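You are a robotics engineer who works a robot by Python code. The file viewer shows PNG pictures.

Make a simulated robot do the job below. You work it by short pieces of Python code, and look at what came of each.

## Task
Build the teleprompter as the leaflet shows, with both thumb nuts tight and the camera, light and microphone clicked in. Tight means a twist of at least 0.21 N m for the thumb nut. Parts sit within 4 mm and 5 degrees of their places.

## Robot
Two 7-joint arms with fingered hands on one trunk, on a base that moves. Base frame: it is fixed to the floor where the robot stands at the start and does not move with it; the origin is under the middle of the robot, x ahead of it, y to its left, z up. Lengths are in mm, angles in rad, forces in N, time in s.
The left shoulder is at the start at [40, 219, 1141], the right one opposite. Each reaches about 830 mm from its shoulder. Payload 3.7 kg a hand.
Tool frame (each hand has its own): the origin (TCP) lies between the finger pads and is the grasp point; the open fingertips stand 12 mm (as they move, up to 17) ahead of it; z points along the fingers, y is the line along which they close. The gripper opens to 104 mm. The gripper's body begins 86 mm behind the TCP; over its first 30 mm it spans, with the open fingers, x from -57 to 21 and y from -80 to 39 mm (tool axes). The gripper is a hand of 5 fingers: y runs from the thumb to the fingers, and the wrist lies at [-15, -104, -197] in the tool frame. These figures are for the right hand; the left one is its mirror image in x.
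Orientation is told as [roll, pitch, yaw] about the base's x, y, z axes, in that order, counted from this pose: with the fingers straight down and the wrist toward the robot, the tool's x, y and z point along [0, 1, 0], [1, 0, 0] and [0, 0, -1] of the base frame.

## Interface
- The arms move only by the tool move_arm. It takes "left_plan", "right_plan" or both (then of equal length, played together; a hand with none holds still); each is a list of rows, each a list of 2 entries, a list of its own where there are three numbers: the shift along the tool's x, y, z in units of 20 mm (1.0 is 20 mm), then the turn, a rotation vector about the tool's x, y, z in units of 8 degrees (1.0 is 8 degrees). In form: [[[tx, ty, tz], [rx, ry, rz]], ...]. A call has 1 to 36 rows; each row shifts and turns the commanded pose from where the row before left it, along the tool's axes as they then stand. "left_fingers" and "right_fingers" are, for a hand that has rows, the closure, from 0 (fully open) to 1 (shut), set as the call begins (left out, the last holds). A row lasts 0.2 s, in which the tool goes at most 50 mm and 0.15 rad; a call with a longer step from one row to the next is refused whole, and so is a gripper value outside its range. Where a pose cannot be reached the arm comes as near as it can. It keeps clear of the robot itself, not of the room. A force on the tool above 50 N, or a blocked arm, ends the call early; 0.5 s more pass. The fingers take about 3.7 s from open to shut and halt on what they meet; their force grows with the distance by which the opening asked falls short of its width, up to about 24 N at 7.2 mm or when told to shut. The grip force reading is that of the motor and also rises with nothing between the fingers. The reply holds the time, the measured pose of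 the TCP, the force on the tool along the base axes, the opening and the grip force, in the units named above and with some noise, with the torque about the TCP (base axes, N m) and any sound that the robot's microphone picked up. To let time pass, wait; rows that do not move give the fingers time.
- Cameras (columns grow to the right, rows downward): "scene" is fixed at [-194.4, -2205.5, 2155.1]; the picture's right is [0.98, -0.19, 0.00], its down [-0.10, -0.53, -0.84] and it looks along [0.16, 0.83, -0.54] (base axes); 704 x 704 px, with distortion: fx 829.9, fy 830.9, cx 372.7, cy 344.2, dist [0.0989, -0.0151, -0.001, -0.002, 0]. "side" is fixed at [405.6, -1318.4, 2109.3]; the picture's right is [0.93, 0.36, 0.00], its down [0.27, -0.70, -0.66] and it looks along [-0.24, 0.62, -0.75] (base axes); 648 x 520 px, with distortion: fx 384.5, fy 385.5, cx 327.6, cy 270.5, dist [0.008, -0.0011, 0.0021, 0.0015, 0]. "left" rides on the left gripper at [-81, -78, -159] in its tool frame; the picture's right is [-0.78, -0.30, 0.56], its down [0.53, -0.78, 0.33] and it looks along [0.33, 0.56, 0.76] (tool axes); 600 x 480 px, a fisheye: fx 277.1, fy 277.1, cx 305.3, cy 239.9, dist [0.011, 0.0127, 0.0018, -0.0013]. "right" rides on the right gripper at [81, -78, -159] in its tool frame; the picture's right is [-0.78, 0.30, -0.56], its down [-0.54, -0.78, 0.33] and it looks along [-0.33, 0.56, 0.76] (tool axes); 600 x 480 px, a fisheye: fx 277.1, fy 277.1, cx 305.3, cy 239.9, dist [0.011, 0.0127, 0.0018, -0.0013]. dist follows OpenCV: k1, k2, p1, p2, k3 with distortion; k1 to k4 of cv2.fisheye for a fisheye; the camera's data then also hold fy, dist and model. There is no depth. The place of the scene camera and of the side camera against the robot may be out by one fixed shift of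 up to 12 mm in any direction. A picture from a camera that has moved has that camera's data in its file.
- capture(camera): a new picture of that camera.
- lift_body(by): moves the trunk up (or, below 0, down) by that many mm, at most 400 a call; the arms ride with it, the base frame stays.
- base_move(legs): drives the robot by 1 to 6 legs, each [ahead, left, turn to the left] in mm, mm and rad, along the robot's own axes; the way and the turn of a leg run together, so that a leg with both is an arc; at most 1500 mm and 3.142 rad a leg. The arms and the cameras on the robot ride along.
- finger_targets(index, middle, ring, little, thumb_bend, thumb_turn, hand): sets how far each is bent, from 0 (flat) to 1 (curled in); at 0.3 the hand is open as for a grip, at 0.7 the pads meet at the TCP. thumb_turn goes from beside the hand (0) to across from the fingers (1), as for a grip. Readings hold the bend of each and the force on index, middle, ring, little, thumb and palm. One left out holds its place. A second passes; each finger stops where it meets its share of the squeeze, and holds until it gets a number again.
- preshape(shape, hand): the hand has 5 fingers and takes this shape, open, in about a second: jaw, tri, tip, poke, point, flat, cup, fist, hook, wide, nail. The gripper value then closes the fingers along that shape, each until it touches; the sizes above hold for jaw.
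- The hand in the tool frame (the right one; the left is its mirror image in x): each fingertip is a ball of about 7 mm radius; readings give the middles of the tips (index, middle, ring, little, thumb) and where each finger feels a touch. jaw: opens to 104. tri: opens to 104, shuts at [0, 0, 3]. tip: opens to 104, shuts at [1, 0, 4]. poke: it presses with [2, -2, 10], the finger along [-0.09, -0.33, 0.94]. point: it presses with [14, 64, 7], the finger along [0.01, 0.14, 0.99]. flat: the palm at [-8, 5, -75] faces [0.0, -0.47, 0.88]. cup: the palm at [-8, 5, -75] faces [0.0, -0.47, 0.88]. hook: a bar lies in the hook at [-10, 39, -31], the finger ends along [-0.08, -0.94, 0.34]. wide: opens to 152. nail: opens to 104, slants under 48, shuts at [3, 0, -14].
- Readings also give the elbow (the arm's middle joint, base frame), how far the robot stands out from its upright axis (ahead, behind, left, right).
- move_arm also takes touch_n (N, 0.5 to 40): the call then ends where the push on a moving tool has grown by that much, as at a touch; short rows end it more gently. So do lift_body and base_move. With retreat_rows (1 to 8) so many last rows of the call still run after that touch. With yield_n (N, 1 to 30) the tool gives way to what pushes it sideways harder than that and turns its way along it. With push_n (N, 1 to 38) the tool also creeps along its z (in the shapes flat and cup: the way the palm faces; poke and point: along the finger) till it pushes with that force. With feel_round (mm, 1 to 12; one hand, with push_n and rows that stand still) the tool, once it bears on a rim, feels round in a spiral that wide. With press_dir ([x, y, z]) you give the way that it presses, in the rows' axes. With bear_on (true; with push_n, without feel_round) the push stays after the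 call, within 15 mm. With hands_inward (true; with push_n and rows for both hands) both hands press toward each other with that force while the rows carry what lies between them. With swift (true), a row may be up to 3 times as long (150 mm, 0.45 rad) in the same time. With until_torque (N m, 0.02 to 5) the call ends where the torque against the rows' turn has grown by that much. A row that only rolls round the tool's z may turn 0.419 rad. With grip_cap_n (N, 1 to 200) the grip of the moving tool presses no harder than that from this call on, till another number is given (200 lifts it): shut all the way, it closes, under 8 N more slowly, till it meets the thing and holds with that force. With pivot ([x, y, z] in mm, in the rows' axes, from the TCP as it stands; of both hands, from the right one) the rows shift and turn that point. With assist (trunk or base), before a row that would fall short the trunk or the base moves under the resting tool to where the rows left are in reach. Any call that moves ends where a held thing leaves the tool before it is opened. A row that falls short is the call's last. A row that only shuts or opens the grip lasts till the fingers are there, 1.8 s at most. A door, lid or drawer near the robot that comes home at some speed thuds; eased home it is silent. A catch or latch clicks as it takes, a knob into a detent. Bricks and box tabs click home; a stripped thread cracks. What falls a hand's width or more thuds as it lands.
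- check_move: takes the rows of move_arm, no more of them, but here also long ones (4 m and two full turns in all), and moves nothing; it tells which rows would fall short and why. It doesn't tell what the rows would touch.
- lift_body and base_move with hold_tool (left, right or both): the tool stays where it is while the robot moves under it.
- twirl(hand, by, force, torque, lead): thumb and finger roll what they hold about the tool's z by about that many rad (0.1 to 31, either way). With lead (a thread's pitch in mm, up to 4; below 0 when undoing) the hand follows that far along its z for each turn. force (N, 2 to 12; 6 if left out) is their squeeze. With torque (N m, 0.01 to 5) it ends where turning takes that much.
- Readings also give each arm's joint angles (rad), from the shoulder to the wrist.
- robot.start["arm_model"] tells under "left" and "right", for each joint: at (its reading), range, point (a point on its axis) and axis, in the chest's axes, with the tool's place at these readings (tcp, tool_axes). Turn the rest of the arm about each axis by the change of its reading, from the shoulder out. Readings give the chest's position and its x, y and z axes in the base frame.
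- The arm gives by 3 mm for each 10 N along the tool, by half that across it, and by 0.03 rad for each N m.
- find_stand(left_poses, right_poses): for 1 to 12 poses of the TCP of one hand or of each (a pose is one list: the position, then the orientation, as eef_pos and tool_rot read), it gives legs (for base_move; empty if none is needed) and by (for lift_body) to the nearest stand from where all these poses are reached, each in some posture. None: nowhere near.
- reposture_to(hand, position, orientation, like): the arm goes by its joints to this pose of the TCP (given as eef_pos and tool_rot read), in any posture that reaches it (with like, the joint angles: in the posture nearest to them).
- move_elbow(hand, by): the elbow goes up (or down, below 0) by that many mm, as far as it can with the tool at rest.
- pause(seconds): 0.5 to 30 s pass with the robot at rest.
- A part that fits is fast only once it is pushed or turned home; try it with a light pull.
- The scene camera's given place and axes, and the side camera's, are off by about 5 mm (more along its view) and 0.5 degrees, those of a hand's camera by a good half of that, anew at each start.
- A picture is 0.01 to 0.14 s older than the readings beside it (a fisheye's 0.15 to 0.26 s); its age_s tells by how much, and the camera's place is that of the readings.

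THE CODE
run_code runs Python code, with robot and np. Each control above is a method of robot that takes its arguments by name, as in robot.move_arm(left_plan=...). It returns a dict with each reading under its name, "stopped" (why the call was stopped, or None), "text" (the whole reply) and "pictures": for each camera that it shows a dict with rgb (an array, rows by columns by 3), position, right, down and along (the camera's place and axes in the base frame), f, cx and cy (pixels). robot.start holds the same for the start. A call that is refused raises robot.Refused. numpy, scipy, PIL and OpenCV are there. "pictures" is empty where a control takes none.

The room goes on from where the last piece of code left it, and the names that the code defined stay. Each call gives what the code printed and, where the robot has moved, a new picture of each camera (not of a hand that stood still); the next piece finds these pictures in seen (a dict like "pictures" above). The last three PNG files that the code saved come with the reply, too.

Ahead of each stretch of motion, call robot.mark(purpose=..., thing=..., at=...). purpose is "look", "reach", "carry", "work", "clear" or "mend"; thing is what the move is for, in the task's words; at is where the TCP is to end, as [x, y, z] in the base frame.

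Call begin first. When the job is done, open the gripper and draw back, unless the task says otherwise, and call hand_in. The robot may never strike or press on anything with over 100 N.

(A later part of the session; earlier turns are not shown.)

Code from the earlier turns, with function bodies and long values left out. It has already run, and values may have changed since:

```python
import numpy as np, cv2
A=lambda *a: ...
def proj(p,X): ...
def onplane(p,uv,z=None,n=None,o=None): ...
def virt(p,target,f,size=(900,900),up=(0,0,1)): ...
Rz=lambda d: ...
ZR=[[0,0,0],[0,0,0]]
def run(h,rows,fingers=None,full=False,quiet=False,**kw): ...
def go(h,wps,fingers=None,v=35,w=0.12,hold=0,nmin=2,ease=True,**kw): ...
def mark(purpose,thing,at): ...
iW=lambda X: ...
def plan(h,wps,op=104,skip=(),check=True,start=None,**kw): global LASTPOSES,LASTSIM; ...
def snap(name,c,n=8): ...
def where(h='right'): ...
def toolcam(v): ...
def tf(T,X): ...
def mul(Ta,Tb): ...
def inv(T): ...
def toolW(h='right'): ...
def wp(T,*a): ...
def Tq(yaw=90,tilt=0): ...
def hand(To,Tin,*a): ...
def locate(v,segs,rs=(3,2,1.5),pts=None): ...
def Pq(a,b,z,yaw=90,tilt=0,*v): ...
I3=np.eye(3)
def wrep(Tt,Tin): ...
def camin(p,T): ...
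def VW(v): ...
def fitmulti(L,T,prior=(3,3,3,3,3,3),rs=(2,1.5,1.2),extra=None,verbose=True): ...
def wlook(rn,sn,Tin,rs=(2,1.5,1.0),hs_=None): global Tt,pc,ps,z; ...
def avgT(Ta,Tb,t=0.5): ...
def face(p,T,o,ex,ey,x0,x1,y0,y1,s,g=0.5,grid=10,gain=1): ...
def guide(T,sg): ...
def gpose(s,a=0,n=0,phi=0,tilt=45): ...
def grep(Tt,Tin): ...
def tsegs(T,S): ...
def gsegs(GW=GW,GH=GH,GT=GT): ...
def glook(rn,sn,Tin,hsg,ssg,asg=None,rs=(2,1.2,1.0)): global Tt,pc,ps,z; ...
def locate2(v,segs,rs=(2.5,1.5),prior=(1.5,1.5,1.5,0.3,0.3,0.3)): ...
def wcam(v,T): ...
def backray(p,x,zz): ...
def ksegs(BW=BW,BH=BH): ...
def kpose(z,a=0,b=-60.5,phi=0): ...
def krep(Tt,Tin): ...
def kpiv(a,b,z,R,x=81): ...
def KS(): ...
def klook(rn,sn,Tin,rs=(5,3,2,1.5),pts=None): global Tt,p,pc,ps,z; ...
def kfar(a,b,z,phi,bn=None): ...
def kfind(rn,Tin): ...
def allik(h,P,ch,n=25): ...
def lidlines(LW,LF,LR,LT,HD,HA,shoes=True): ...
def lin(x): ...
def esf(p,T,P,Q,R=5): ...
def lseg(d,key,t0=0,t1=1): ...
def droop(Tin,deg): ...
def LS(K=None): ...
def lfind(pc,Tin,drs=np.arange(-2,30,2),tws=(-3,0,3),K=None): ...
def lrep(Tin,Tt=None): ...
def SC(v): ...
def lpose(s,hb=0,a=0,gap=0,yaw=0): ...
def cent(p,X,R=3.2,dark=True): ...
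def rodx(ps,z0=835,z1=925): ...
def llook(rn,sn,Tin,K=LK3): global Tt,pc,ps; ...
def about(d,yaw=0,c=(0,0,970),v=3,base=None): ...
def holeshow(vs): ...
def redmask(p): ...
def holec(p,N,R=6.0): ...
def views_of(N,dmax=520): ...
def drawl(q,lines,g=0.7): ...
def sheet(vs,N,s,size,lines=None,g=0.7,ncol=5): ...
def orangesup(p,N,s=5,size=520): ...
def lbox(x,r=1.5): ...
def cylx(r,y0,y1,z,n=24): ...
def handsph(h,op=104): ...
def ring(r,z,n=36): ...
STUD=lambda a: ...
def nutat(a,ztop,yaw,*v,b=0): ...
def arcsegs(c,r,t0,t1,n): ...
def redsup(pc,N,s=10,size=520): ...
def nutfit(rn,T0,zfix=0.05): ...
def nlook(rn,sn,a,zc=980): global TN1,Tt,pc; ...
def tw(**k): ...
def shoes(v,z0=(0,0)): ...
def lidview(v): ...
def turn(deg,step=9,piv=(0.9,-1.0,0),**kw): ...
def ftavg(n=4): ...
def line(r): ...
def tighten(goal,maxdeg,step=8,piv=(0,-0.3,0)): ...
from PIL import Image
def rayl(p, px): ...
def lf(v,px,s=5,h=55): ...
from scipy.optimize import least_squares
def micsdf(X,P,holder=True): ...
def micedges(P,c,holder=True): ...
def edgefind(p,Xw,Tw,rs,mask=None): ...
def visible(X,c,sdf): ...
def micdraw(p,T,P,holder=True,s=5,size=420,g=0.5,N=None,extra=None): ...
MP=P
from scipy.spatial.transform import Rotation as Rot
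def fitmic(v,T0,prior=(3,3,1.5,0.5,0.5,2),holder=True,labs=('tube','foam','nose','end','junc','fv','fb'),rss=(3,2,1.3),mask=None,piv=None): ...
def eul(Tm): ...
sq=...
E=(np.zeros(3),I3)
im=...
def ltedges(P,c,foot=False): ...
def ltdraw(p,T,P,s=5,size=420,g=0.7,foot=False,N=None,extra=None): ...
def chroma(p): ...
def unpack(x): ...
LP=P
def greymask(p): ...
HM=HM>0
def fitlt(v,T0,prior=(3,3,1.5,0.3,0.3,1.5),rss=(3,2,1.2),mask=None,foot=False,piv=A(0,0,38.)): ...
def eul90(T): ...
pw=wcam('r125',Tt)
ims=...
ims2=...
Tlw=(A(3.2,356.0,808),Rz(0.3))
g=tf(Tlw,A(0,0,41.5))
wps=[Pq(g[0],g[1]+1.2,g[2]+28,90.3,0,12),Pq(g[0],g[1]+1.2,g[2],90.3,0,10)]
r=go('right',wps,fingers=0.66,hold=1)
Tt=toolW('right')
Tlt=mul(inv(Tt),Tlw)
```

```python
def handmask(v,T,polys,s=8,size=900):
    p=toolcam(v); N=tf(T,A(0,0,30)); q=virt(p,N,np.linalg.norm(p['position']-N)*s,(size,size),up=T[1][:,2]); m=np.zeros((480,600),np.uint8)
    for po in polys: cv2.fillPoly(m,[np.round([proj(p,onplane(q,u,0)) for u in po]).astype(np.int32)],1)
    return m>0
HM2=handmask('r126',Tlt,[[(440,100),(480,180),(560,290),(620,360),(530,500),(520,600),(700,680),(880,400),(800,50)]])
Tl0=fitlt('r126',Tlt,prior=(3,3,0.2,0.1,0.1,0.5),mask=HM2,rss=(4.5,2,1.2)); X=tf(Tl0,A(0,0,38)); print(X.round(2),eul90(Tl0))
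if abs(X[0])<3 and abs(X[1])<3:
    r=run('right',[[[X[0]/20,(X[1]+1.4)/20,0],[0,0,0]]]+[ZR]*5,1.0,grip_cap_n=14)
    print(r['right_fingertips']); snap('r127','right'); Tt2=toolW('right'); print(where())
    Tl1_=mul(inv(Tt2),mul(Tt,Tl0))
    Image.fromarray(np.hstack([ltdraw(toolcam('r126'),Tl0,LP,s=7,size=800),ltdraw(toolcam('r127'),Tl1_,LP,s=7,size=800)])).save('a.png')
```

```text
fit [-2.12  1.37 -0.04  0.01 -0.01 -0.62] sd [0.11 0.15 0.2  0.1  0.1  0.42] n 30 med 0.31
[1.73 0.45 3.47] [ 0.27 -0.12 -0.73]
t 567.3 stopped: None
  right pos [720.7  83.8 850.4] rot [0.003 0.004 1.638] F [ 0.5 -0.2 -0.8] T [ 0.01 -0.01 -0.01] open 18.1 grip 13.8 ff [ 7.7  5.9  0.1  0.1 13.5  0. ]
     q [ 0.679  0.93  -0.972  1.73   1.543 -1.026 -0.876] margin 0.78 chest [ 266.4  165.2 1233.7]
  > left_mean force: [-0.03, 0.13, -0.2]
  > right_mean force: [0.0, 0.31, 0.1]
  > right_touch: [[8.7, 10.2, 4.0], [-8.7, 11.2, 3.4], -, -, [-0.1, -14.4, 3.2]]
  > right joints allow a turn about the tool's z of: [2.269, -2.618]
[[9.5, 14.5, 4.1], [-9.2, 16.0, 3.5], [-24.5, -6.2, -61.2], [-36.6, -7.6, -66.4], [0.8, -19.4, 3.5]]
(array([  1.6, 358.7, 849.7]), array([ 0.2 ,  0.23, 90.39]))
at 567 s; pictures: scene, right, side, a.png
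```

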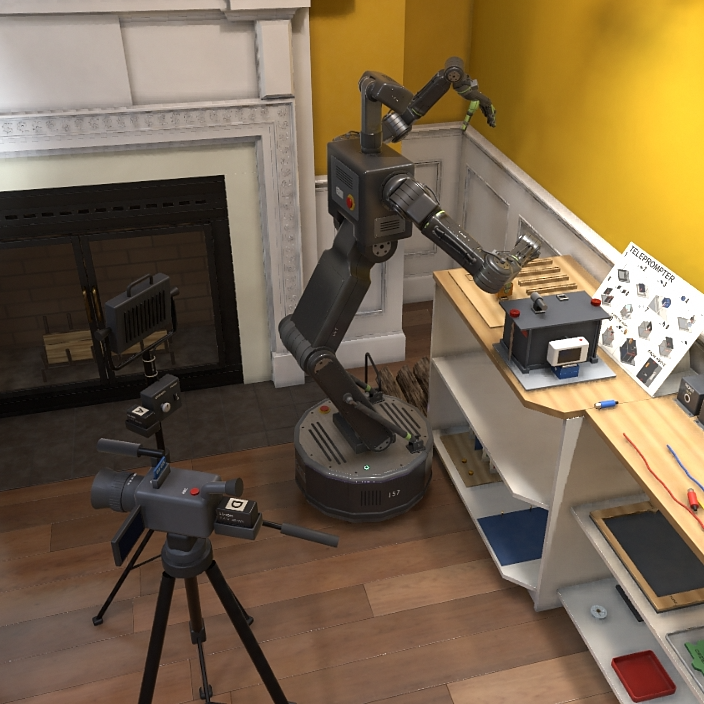

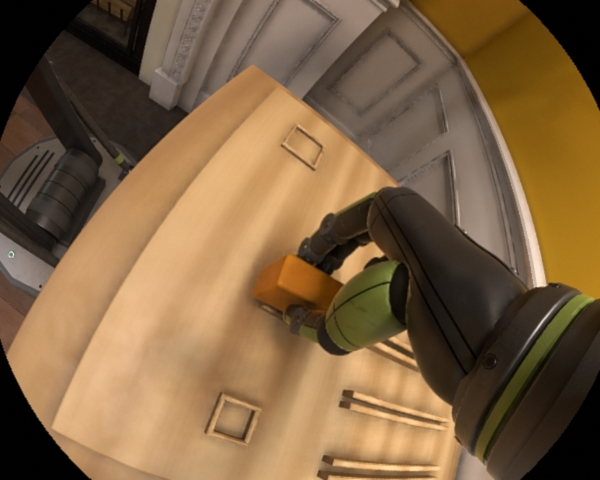

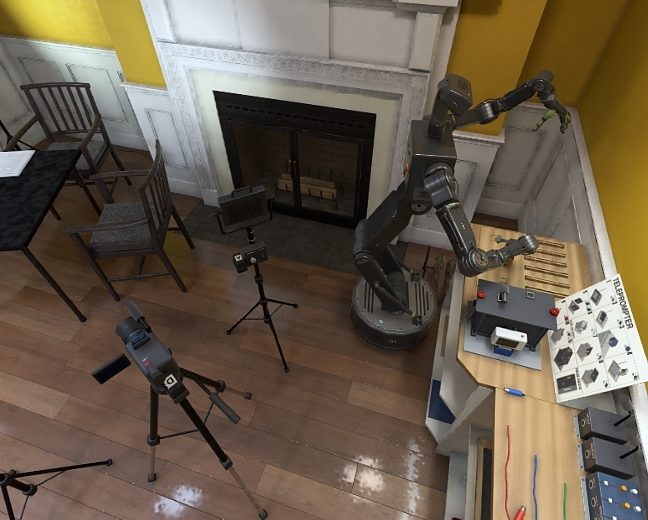

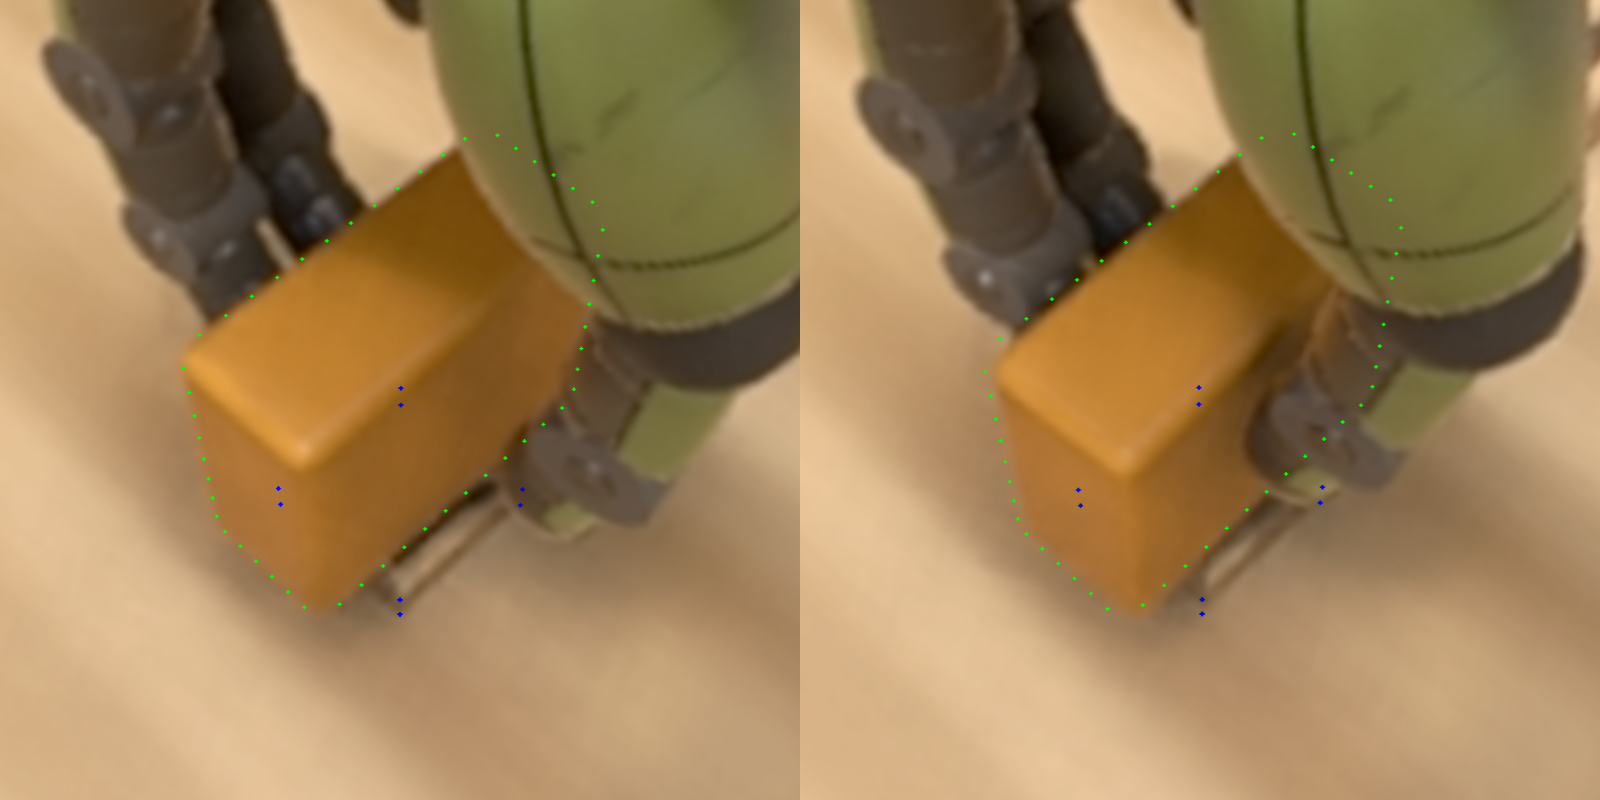

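```python
HM3=handmask('r127',Tl1_,[[(380,100),(420,170),(500,280),(430,420),(440,500),(500,540),(640,520),(790,300),(700,50)]],s=7,size=800)
Tlh=fitlt('r127',Tl1_,prior=(2,2,0.3,1,0.5,1.5),mask=HM3,rss=(3,2,1.2)); print(Tlh[0].round(2),tf(Tlh,A(0,0,38)).round(2),eul90(Tlh))
p,R_=toolW('right')
wps=[wp((p+A(0,0,16),R_),7),hand((A(4,345,890),I3),Tlh),hand((A(28,210,995),I3),Tlh),hand((A(47,85,1002),I3),Tlh),hand((A(49.8,58.5,984),I3),Tlh,15)]
rows=plan('right',wps,op=24,skip=('light',)); print(len(rows),LASTSIM)
print(np.round([iW(p) for p,R in LASTPOSES]))
if LASTSIM[-1] and LASTSIM[2]>0.1 and LASTSIM[0][0]>20 and abs(eul90(Tlh)).max()<4:
    mark('carry','light',wps[-1][0])
    r=go('right',wps,hold=1)
    snap('r128','right'); snap('s66','scene'); snap('d23','side'); Tt=toolW('right'); print(where(),r['right_fingertips'])
    Tlh2=fitlt('r128',Tlh,prior=(1,1,0.3,2,2,2),mask=HM3,rss=(3,2,1.2)); print(Tlh2[0].round(2),tf(Tlh2,A(0,0,38)).round(2),eul90(Tlh2))
    Image.fromarray(np.hstack([ltdraw(toolcam('r127'),Tlh,LP,s=7,size=800),ltdraw(toolcam('r128'),Tlh,LP,s=7,size=800,foot=True,extra=[tf(inv(Tt),sq((49.8,58.5,970),11.6))])])).save('a.png')
    Image.fromarray(np.hstack([ltdraw(VW(v),mul(Tt,Tlh),LP,s=6,size=700,foot=True,extra=[sq((49.8,58.5,968),11.6)]) for v in('s66','d23')])).save('b.png')
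```

```text
fit [ 0.95 -0.44  0.06 -1.04  0.26  1.32] sd [0.15 0.23 0.3  0.74 0.42 0.83] n 21 med 0.29
[-0.39 -2.33 41.67] [-0.42 -1.81  3.67] [-0.79  0.05  0.61]
right rows 17 clear (33.0, 'mat', 10, 0) ikerr 0.0 margin 0.34 q [ 0.94  1.31 -0.75  1.18  2.02 -1.67 -1.5 ]
check: every row is in reach
17 ((33.0, 'mat', 10, 0), np.float64(1.6622623528140407e-07), np.float64(0.33604718078789575), array([ 0.936,  1.315, -0.755,  1.179,  2.018, -1.671, -1.503]), True)
[[   2.  359.  852.]
 [   2.  359.  857.]
 [   2.  358.  868.]
 [   2.  354.  891.]
 [   4.  345.  921.]
 [   7.  325.  948.]
 [  12.  299.  969.]
 [  17.  272.  990.]
 [  22.  244. 1011.]
 [  27.  216. 1029.]
 [  32.  184. 1038.]
 [  37.  150. 1040.]
 [  42.  116. 1042.]
 [  46.   89. 1040.]
 [  48.   72. 1034.]
 [  49.   64. 1028.]
 [  49.   60. 1026.]]
t 572.0 stopped: None
  right pos [ 787.5 -211.2 1025.3] rot [ 0.003 -0.015  1.624] F [ 0.2 -0.2 -0.4] T [-0.01  0.01 -0.03] open 17.7 grip 13.8 ff [ 8.3  5.3  0.   0.  13.7  0. ]
     q [ 0.876  1.306 -0.67   1.189  1.995 -1.689 -1.492] margin 0.32 chest [ 266.6  164.4 1235.4]
  > right_touch: [[7.7, 10.5, 5.3], [-9.1, 9.7, 2.5], -, -, [0.0, -13.7, 2.7]]
  > right joints allow a turn about the tool's z of: [2.793, -1.571]
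(array([  49.1,   60.2, 1024.9]), array([ 0.2 , -0.86, 89.55])) [[7.8, 13.6, 5.0], [-9.2, 14.8, 2.8], [-25.0, -3.8, -64.9], [-36.9, -5.8, -70.1], [0.8, -19.4, 3.5]]
fit [ 0.06 -0.51  0.   -0.89 -2.13 -1.11] sd [0.17 0.29 0.29 1.08 0.56 0.99] n 20 med 0.51
[-1.87 -3.43 41.62] [-0.49 -2.32  3.66] [-1.67 -2.1  -0.48]
at 572 s; pictures: scene, right, side, a.png, b.png
```

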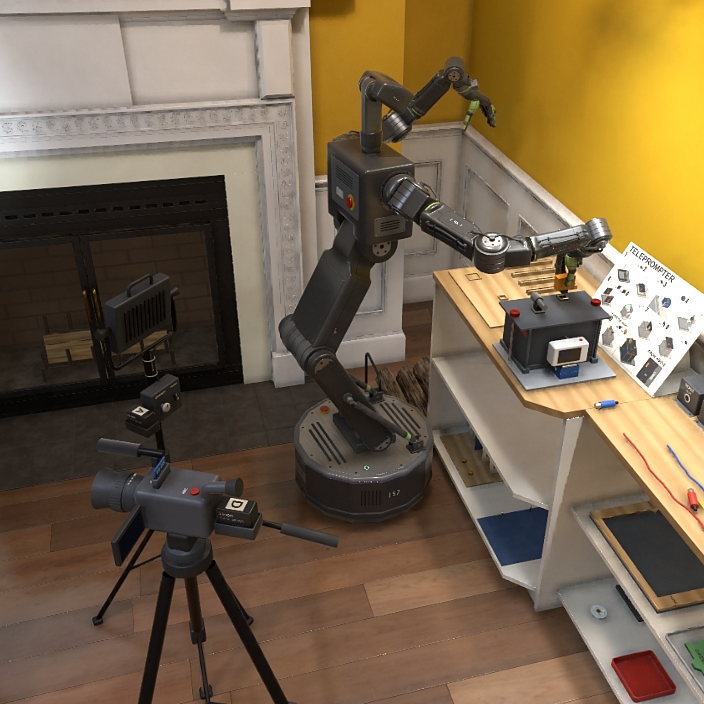

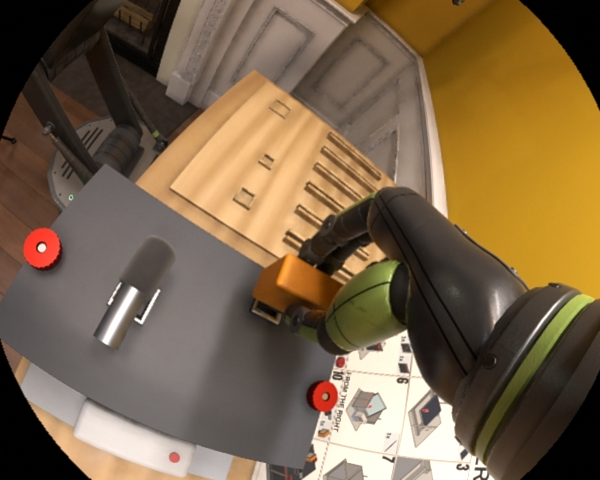

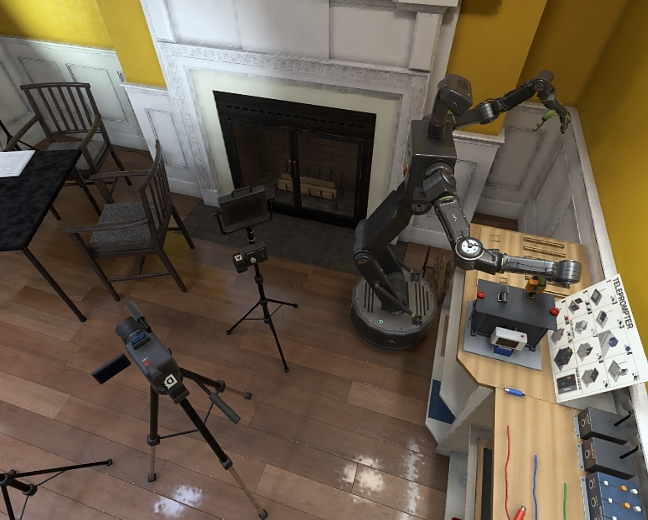

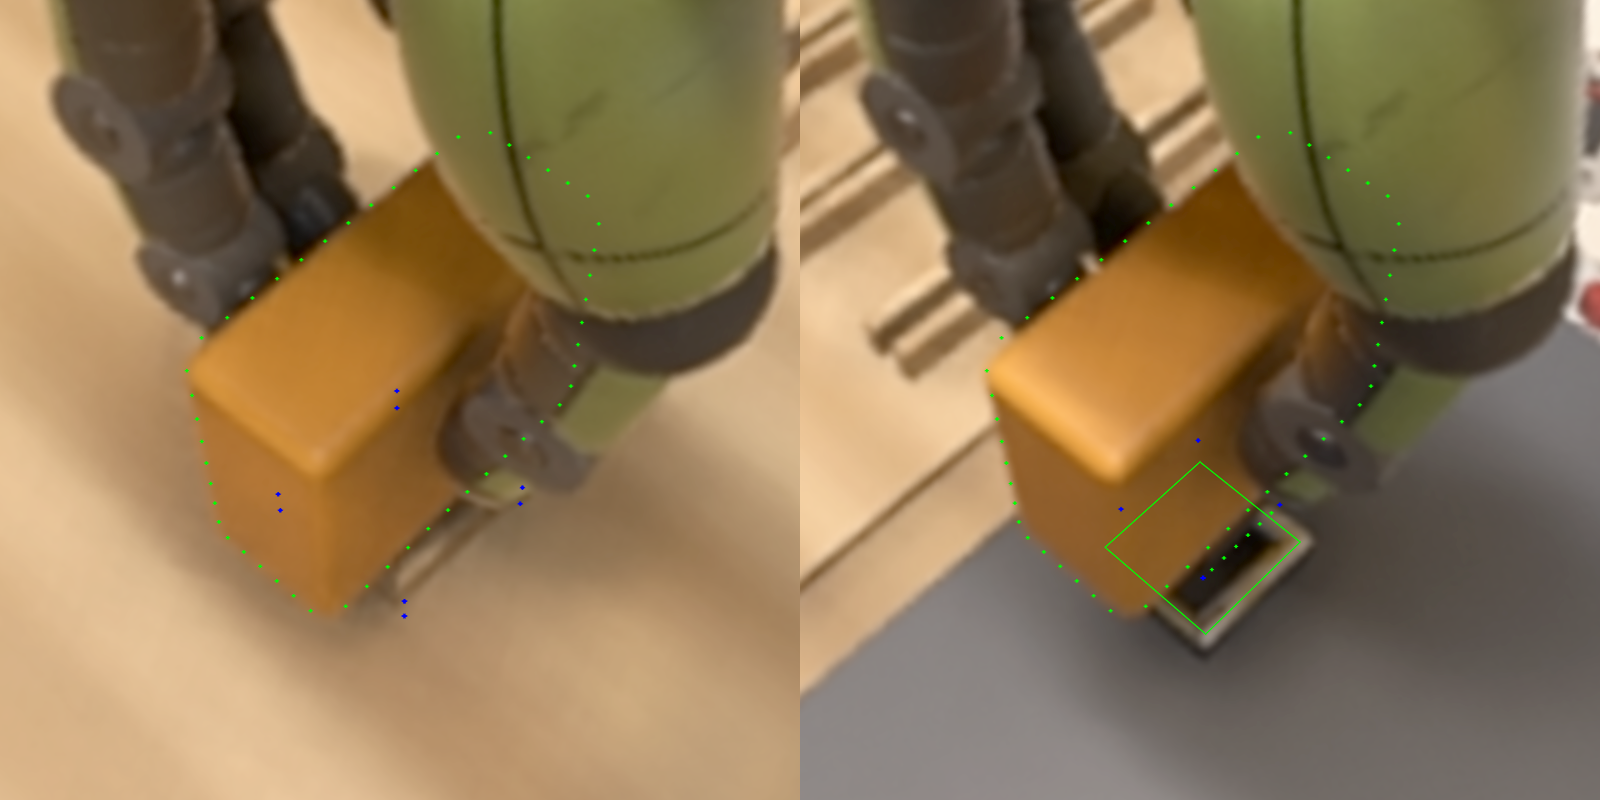

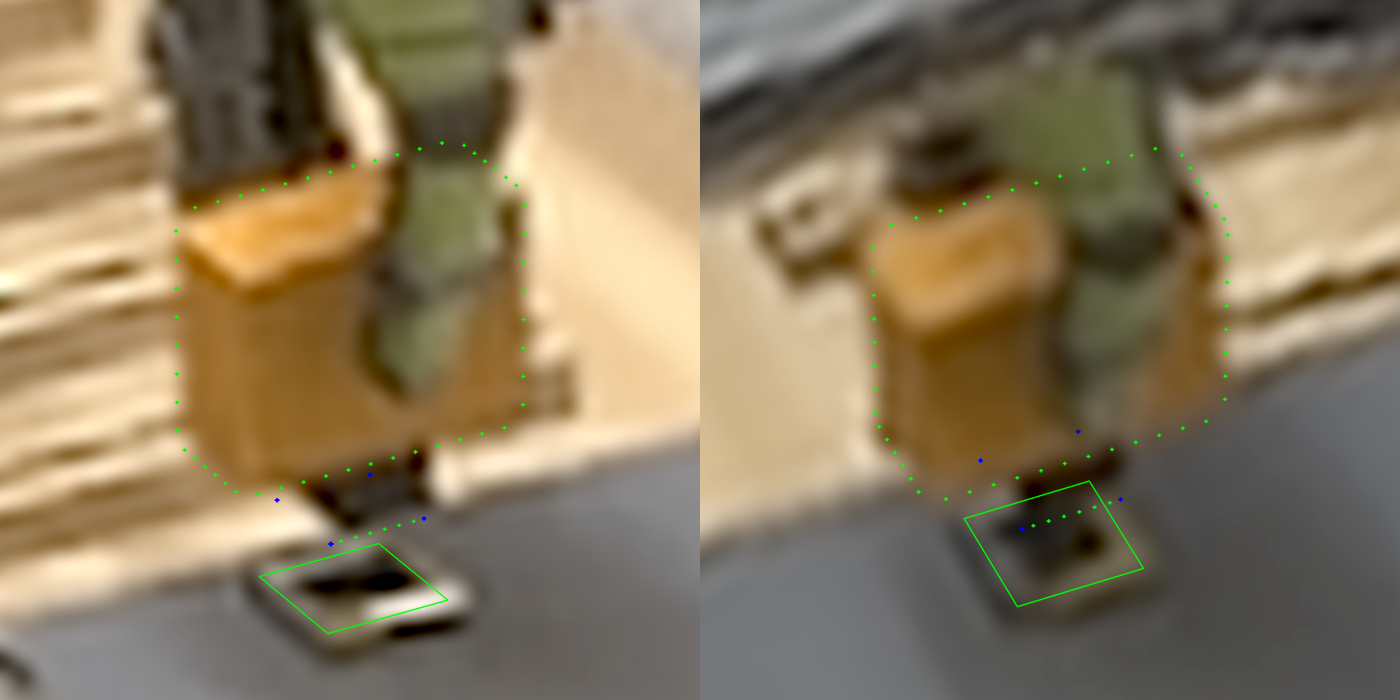

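```python
lidS2=[((-138,22,960.2),(-138,84,960.2)),((-134,88.5,960.2),(5,88.5,960.2)),((138,-68,960.2),(138,-28,960.2)),((-125,-72.1,960.2),(130,-72.1,960.2)),((138,22,960.2),(138,45,960.2))]
Tr=locate('r128',lidS2,rs=(4,2.5,1.5)); print(Tr[0].round(2),Tt[0].round(2),np.degrees(Rot.from_matrix(Tr[1]@Tt[1].T).as_rotvec()).round(2))
pw=wcam('r128',Tr); print(pw['position'])
for T in (Tlh,Tlh2):
    F=mul(Tr,T); print('foot',F[0].round(2),np.degrees(Rot.from_matrix(F[1]).as_rotvec()).round(2))
a=face(pw,E,(49.5,58.7,966),(1,0,0),(0,1,0),-25,25,-25,25,14,grid=5,g=0.45)
Tmf=fitmic('r128',mul(inv(Tr),(A(-50.1,8,960.2),I3)),prior=(2,2,2,2,2,2),holder=False,labs=('tube','foam','nose','end','junc')); F=mul(Tr,Tmf); print('mic',F[0].round(2),np.degrees(Rot.from_matrix(F[1]).as_rotvec()).round(2))
b=micdraw(toolcam('r128'),Tmf,MP,holder=False,s=7,size=700)
c=ltdraw(toolcam('r128'),Tlh2,LP,s=9,size=700,foot=True,g=0.4)
d=ltdraw(VW('s66'),mul(Tt,Tlh2),LP,s=6,size=700,foot=True,extra=[sq((49.8,58.5,968),11.6)])
Image.fromarray(np.vstack([np.hstack([a,b]),np.hstack([c,d])])).save('a.png')
```

```text
edgefit dx [-1.19  0.46 -2.55 -0.23  0.27  0.3 ] sd [0.35 0.38 0.32 0.25 0.14 0.05] n 84 rms 0.47 per seg [-0.1, 0.1, 0.2, -0.0, 0.3]
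[  47.87   59.75 1022.37] [  49.05   60.18 1024.92] [-0.23 -0.27  0.3 ]
[ -34.914  -20.932 1176.974]
foot [ 48.31  57.88 980.68] [-0.16 -0.03  0.46]
foot [ 49.79  56.77 980.71] [-1.05 -2.16 -0.64]
fit [-0.9   0.33 -1.56 -1.4  -0.24 -0.81] n 58 med 0.62
mic [-50.65   7.56 958.26] [-1.4  -0.24 -0.81]
at 572 s; pictures: a.png
```

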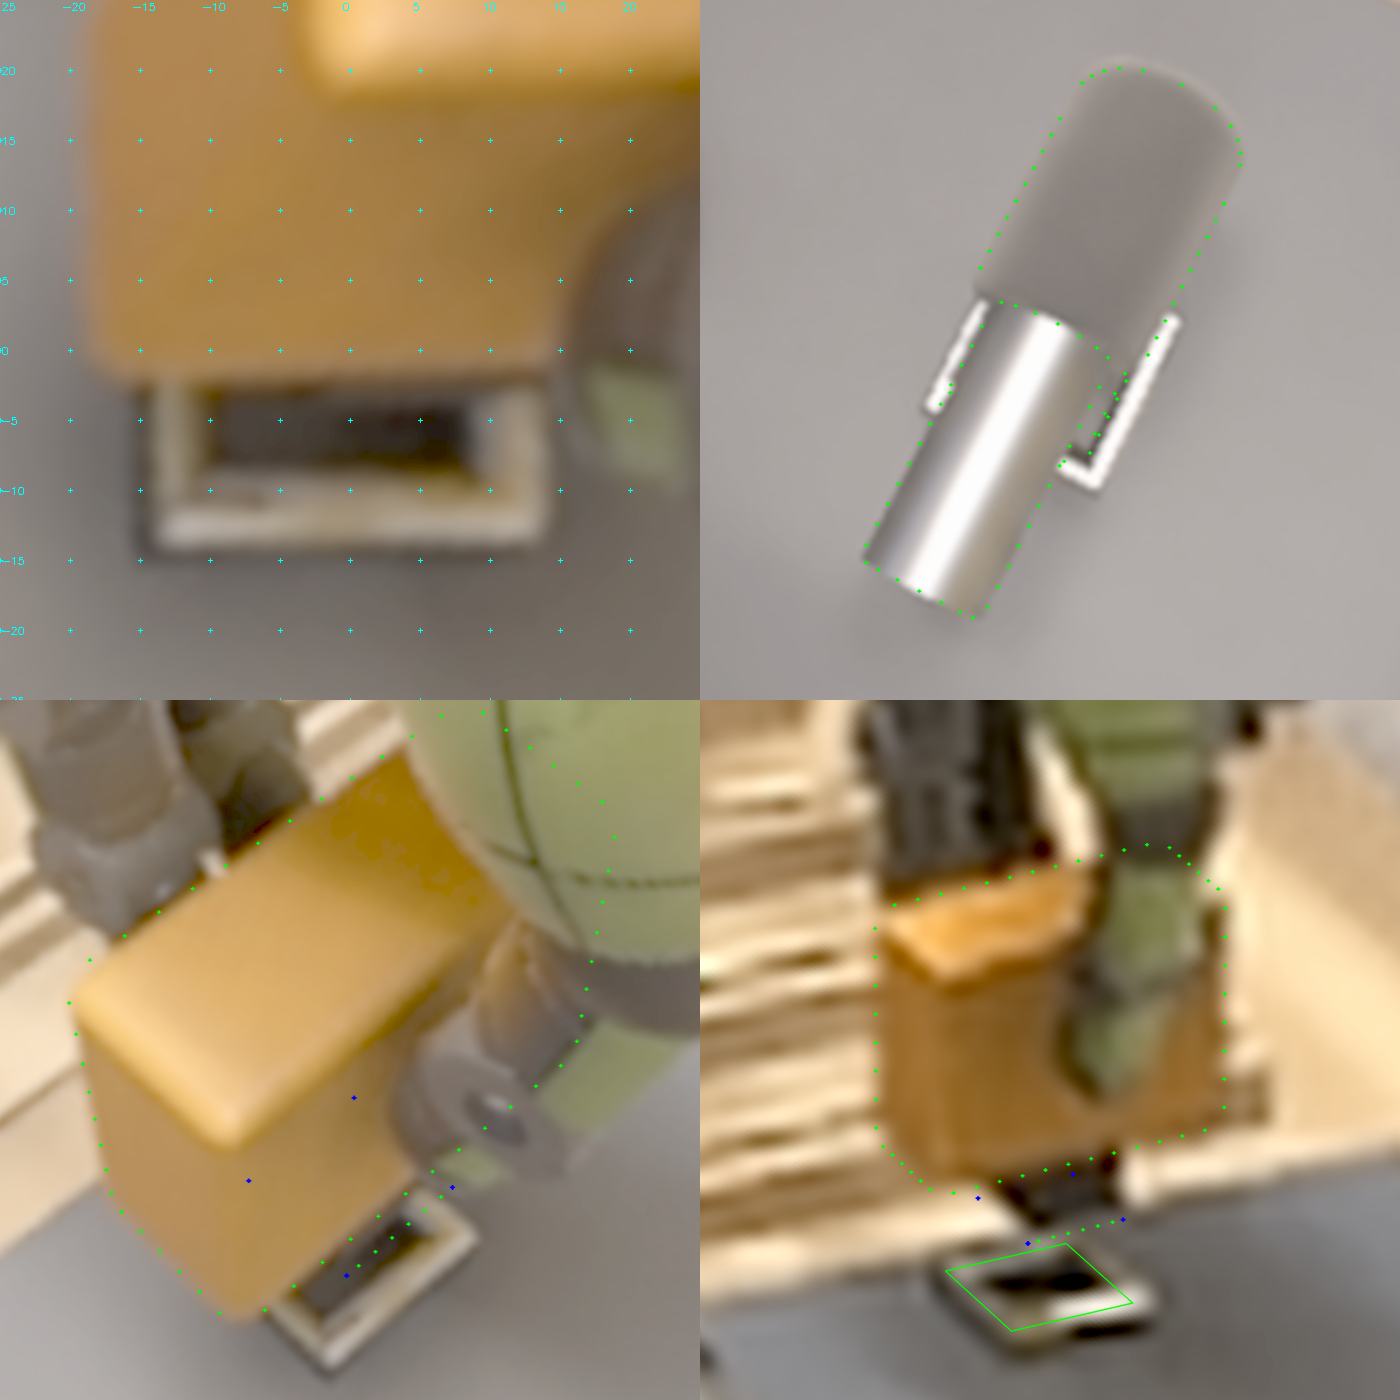

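```python
c=mul(Tt,Tlh2)[0]; dR=Rot.from_rotvec(np.radians([0.6,1.3,-1.0])).as_matrix()
def at(d,v): return wp((dR@(Tt[0]-c)+c+A(*d),dR@Tt[1]),v)
wps=[at((0.1,0.9,-8),4),at((0.1,0.9,-27),2)]
mark('work','light',at((0.1,0.9,-22),2)[0])
r=go('right',wps,touch_n=4.5,ease=False)
snap('r129','right'); snap('s67','scene'); Tt=toolW('right'); print(where(),r['right_fingertips'],mul(Tt,Tlh2)[0])
Image.fromarray(np.hstack([ltdraw(toolcam('r129'),Tlh2,LP,s=8,size=800,foot=False,g=0.5),ltdraw(VW('s67'),mul(Tt,Tlh2),LP,s=6,size=800,foot=True)])).save('a.png')
```

```text
t 574.5 stopped: stopped in row 10 (right hand): the force on the tool changed by as much as was asked; the commanded pose now lies on the row's line, as far along as the tool got
  right pos [ 788.3 -209.8 1009. ] rot [ 0.021 -0.021  1.606] F [-0.4 -0.8 -0.3] T [ 0.01  0.04 -0.03] open 16.6 grip 14.0 ff [ 8.2  5.2  0.   0.1 13.9  0. ]
     q [ 0.846  1.292 -0.674  1.168  1.995 -1.665 -1.499] margin 0.34 chest [ 266.8  164.4 1235.4]
  > right_touch: [[8.4, 10.5, 4.9], [-9.5, 11.5, 4.5], -, -, [0.6, -13.7, 2.7]]
  > right joints allow a turn about the tool's z of: [2.967, -1.571]
  > stopped in row 10 (right hand): the force on the tool changed by as much as was asked; the commanded pose now lies on the row's line, as far along as the tool got
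(array([  50.6,   60.5, 1008.5]), array([ 1.18, -1.22, 88.5 ])) [[8.9, 13.8, 5.5], [-8.3, 16.3, 4.3], [-25.0, -3.8, -64.9], [-36.9, -5.8, -70.1], [0.8, -19.4, 3.5]] [ 51.582  57.944 966.744]
at 574 s; pictures: scene, right, side, a.png
```

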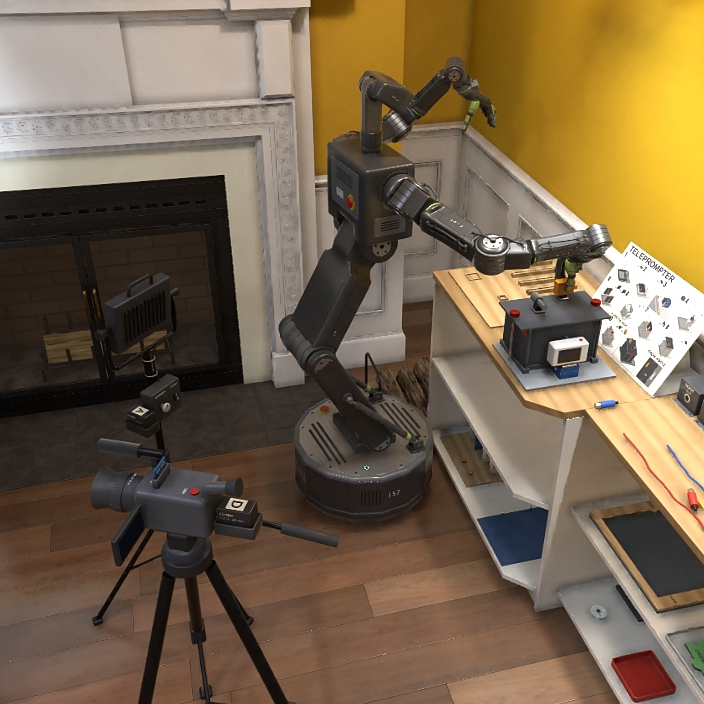

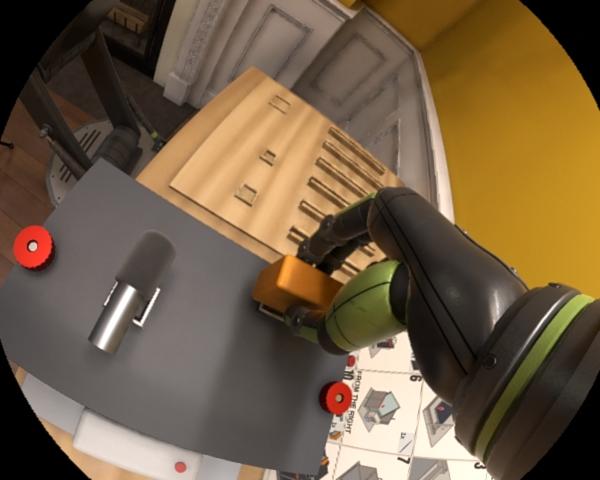

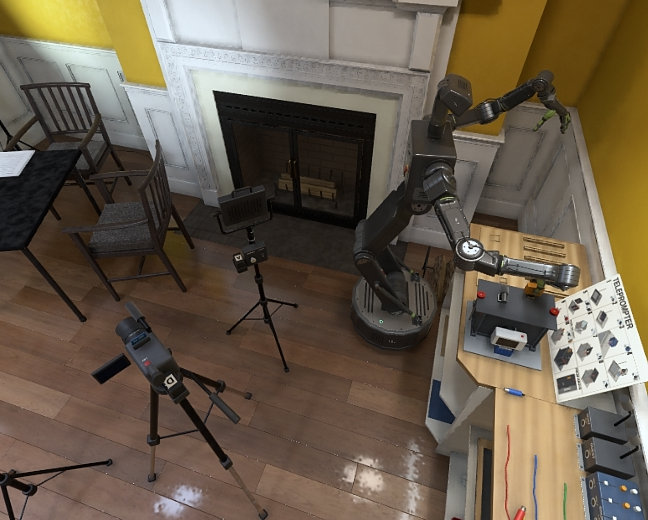

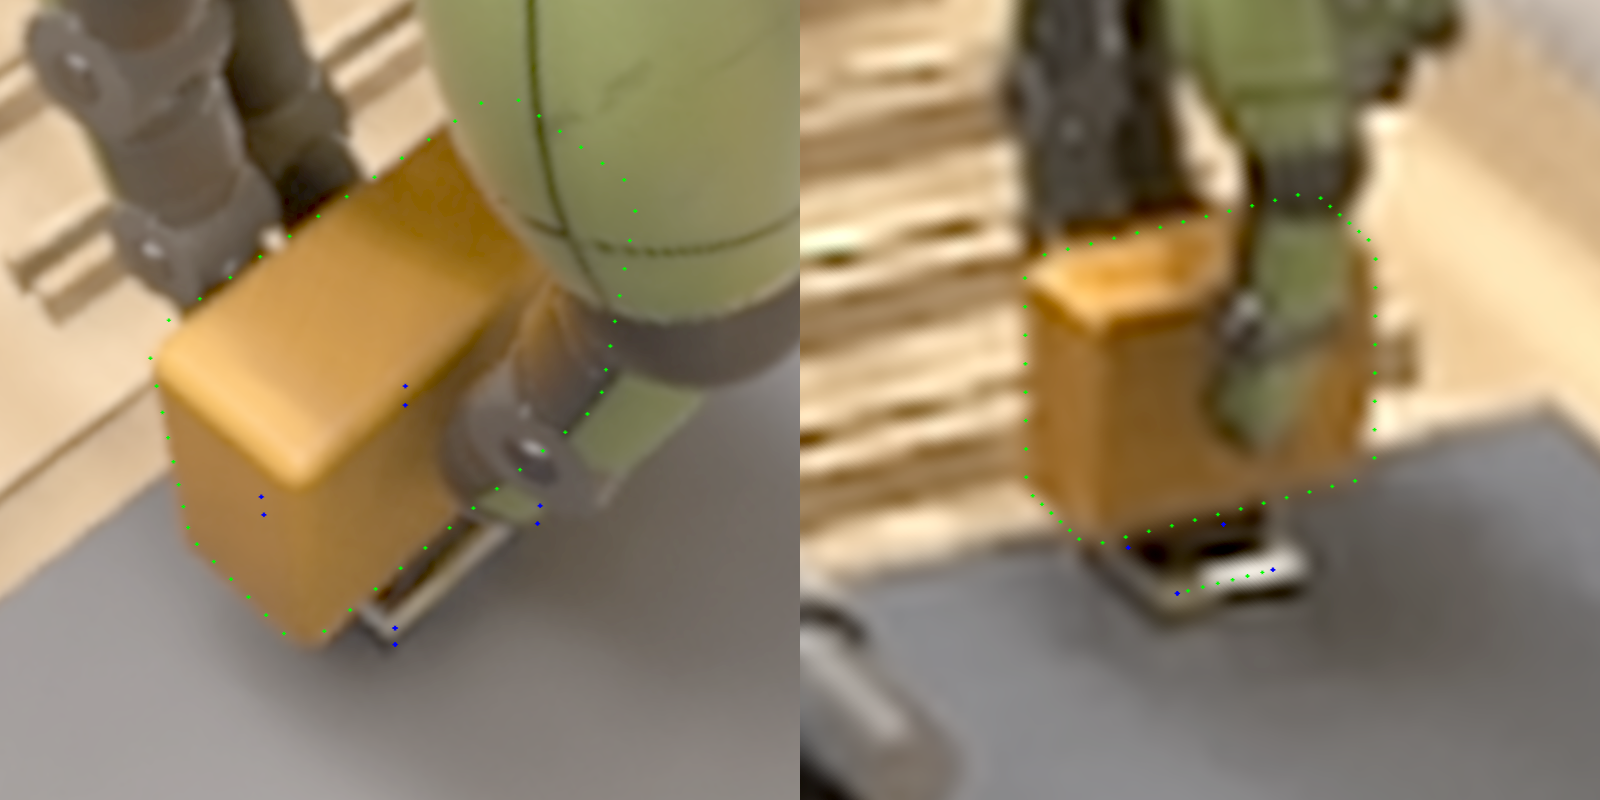

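```python
Tr=locate('r129',lidS2,rs=(4,2.5,1.5)); print(Tr[0].round(2),Tt[0].round(2))
pw=wcam('r129',Tr)
Tlh3=fitlt('r129',Tlh2,prior=(1,1,0.3,2,2,2),mask=HM3,rss=(1.5,1.2)); print(Tlh3[0].round(2),tf(Tlh3,A(0,0,38)).round(2),eul90(Tlh3))
for T in (Tlh,Tlh2,Tlh3):
    F=mul(Tr,T); print('foot',F[0].round(2),np.degrees(Rot.from_matrix(F[1]).as_rotvec()).round(2))
a=face(pw,E,(49.5,58.7,966),(1,0,0),(0,1,0),-25,25,-25,25,14,grid=5,g=0.4)
b=drawl(virt(VW('s67'),A(49.5,58.7,985),2330*8,(700,700)),[sq((49.8,58.5,968),11.6)],0.55)
c=ltdraw(VW('s0'),(A(2.7,356.9,807.3),Rz(0.3)),LP,s=8,size=700)
d=ltdraw(VW('s67'),(A(49.8,58.5,962.2),I3),LP,s=8,size=700)
Image.fromarray(np.vstack([np.hstack([a,b]),np.hstack([c,d])])).save('a.png')
```

```text
edgefit dx [-1.31 -0.12 -2.64 -0.3   0.18  0.32] sd [0.3  0.31 0.28 0.25 0.12 0.05] n 87 rms 0.49 per seg [-0.1, 0.1, 0.1, -0.0, 0.3]
[  49.29   60.7  1005.84] [  50.63   60.52 1008.46]
fit [-0.43  0.03 -0.    0.78  0.19  3.01] sd [0.14 0.21 0.29 0.39 0.43 0.56] n 29 med 0.39
[-1.31 -2.88 41.66] [-0.06 -2.28  3.68] [-0.95 -1.86  2.54]
foot [ 48.92  59.05 964.14] [ 0.15  1.04 -0.55]
foot [ 50.38  57.92 964.14] [-0.76 -1.09 -1.65]
foot [ 49.83  58.48 964.12] [-0.01 -0.89  1.36]
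at 574 s; pictures: a.png
```

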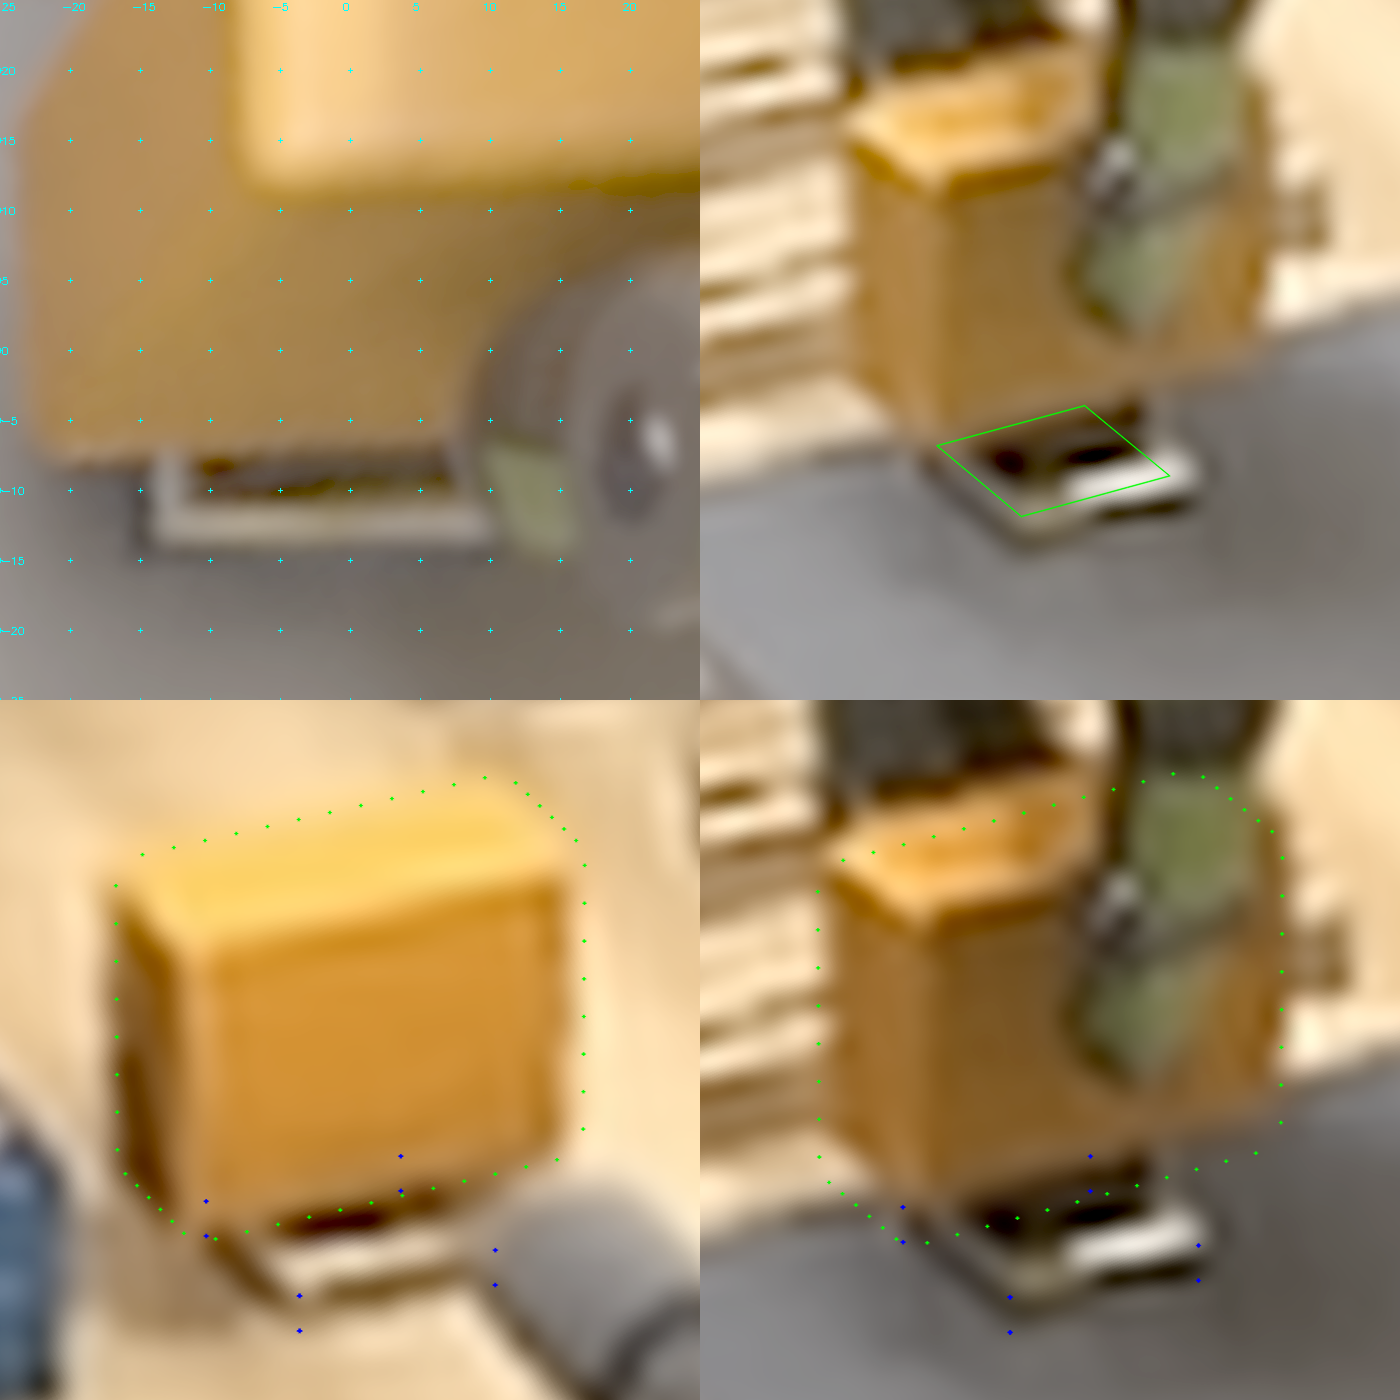

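```python
c=mul(Tt,Tlh3)[0]; dR=Rot.from_rotvec(np.radians([0,0.8,-1.3])).as_matrix()
wps=[at((-0.5,-0.3,-0.8),0.5),at((-0.5,-0.3,-9),1.2)]
mark('work','light',at((-0.5,-0.3,-5),2)[0])
r=go('right',wps,touch_n=9,ease=False)
snap('r130','right'); snap('s68','scene'); Tt=toolW('right'); print(where(),r['right_fingertips'],mul(Tt,Tlh3)[0])
Image.fromarray(np.hstack([ltdraw(toolcam('r130'),Tlh3,LP,s=8,size=800,foot=False,g=0.5),ltdraw(VW('s68'),(A(49.8,58.5,962.2),I3),LP,s=8,size=800)])).save('a.png')
```

```text
t 576.9 stopped: stopped in row 9 (right hand): the force on the tool changed by as much as was asked; the commanded pose now lies on the row's line, as far along as the tool got
  right pos [ 786.1 -210.8 1006.4] rot [ 0.037 -0.024  1.583] F [ 0.5 -0.7 -0.3] T [-0.03 -0.03  0.03] open 16.6 grip 14.3 ff [ 8.   5.3  0.   0.  14.1  0. ]
     q [ 0.841  1.286 -0.67   1.159  1.995 -1.662 -1.482] margin 0.35 chest [ 266.4  164.4 1235.4]
  > right_touch: [[8.6, 9.8, 5.6], [-9.1, 11.1, 3.9], -, -, [0.3, -14.3, 3.1]]
  > right joints allow a turn about the tool's z of: [4.189, -1.571]
  > stopped in row 9 (right hand): the force on the tool changed by as much as was asked; the commanded pose now lies on the row's line, as far along as the tool got
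(array([  50.6,   60.5, 1006.7]), array([ 2.02, -1.33, 87.22])) [[8.9, 13.8, 5.5], [-8.3, 16.3, 4.3], [-25.0, -3.8, -64.9], [-36.9, -5.8, -70.1], [0.8, -19.4, 3.5]] [ 50.34   58.587 964.925]
at 577 s; pictures: scene, side, a.png
```

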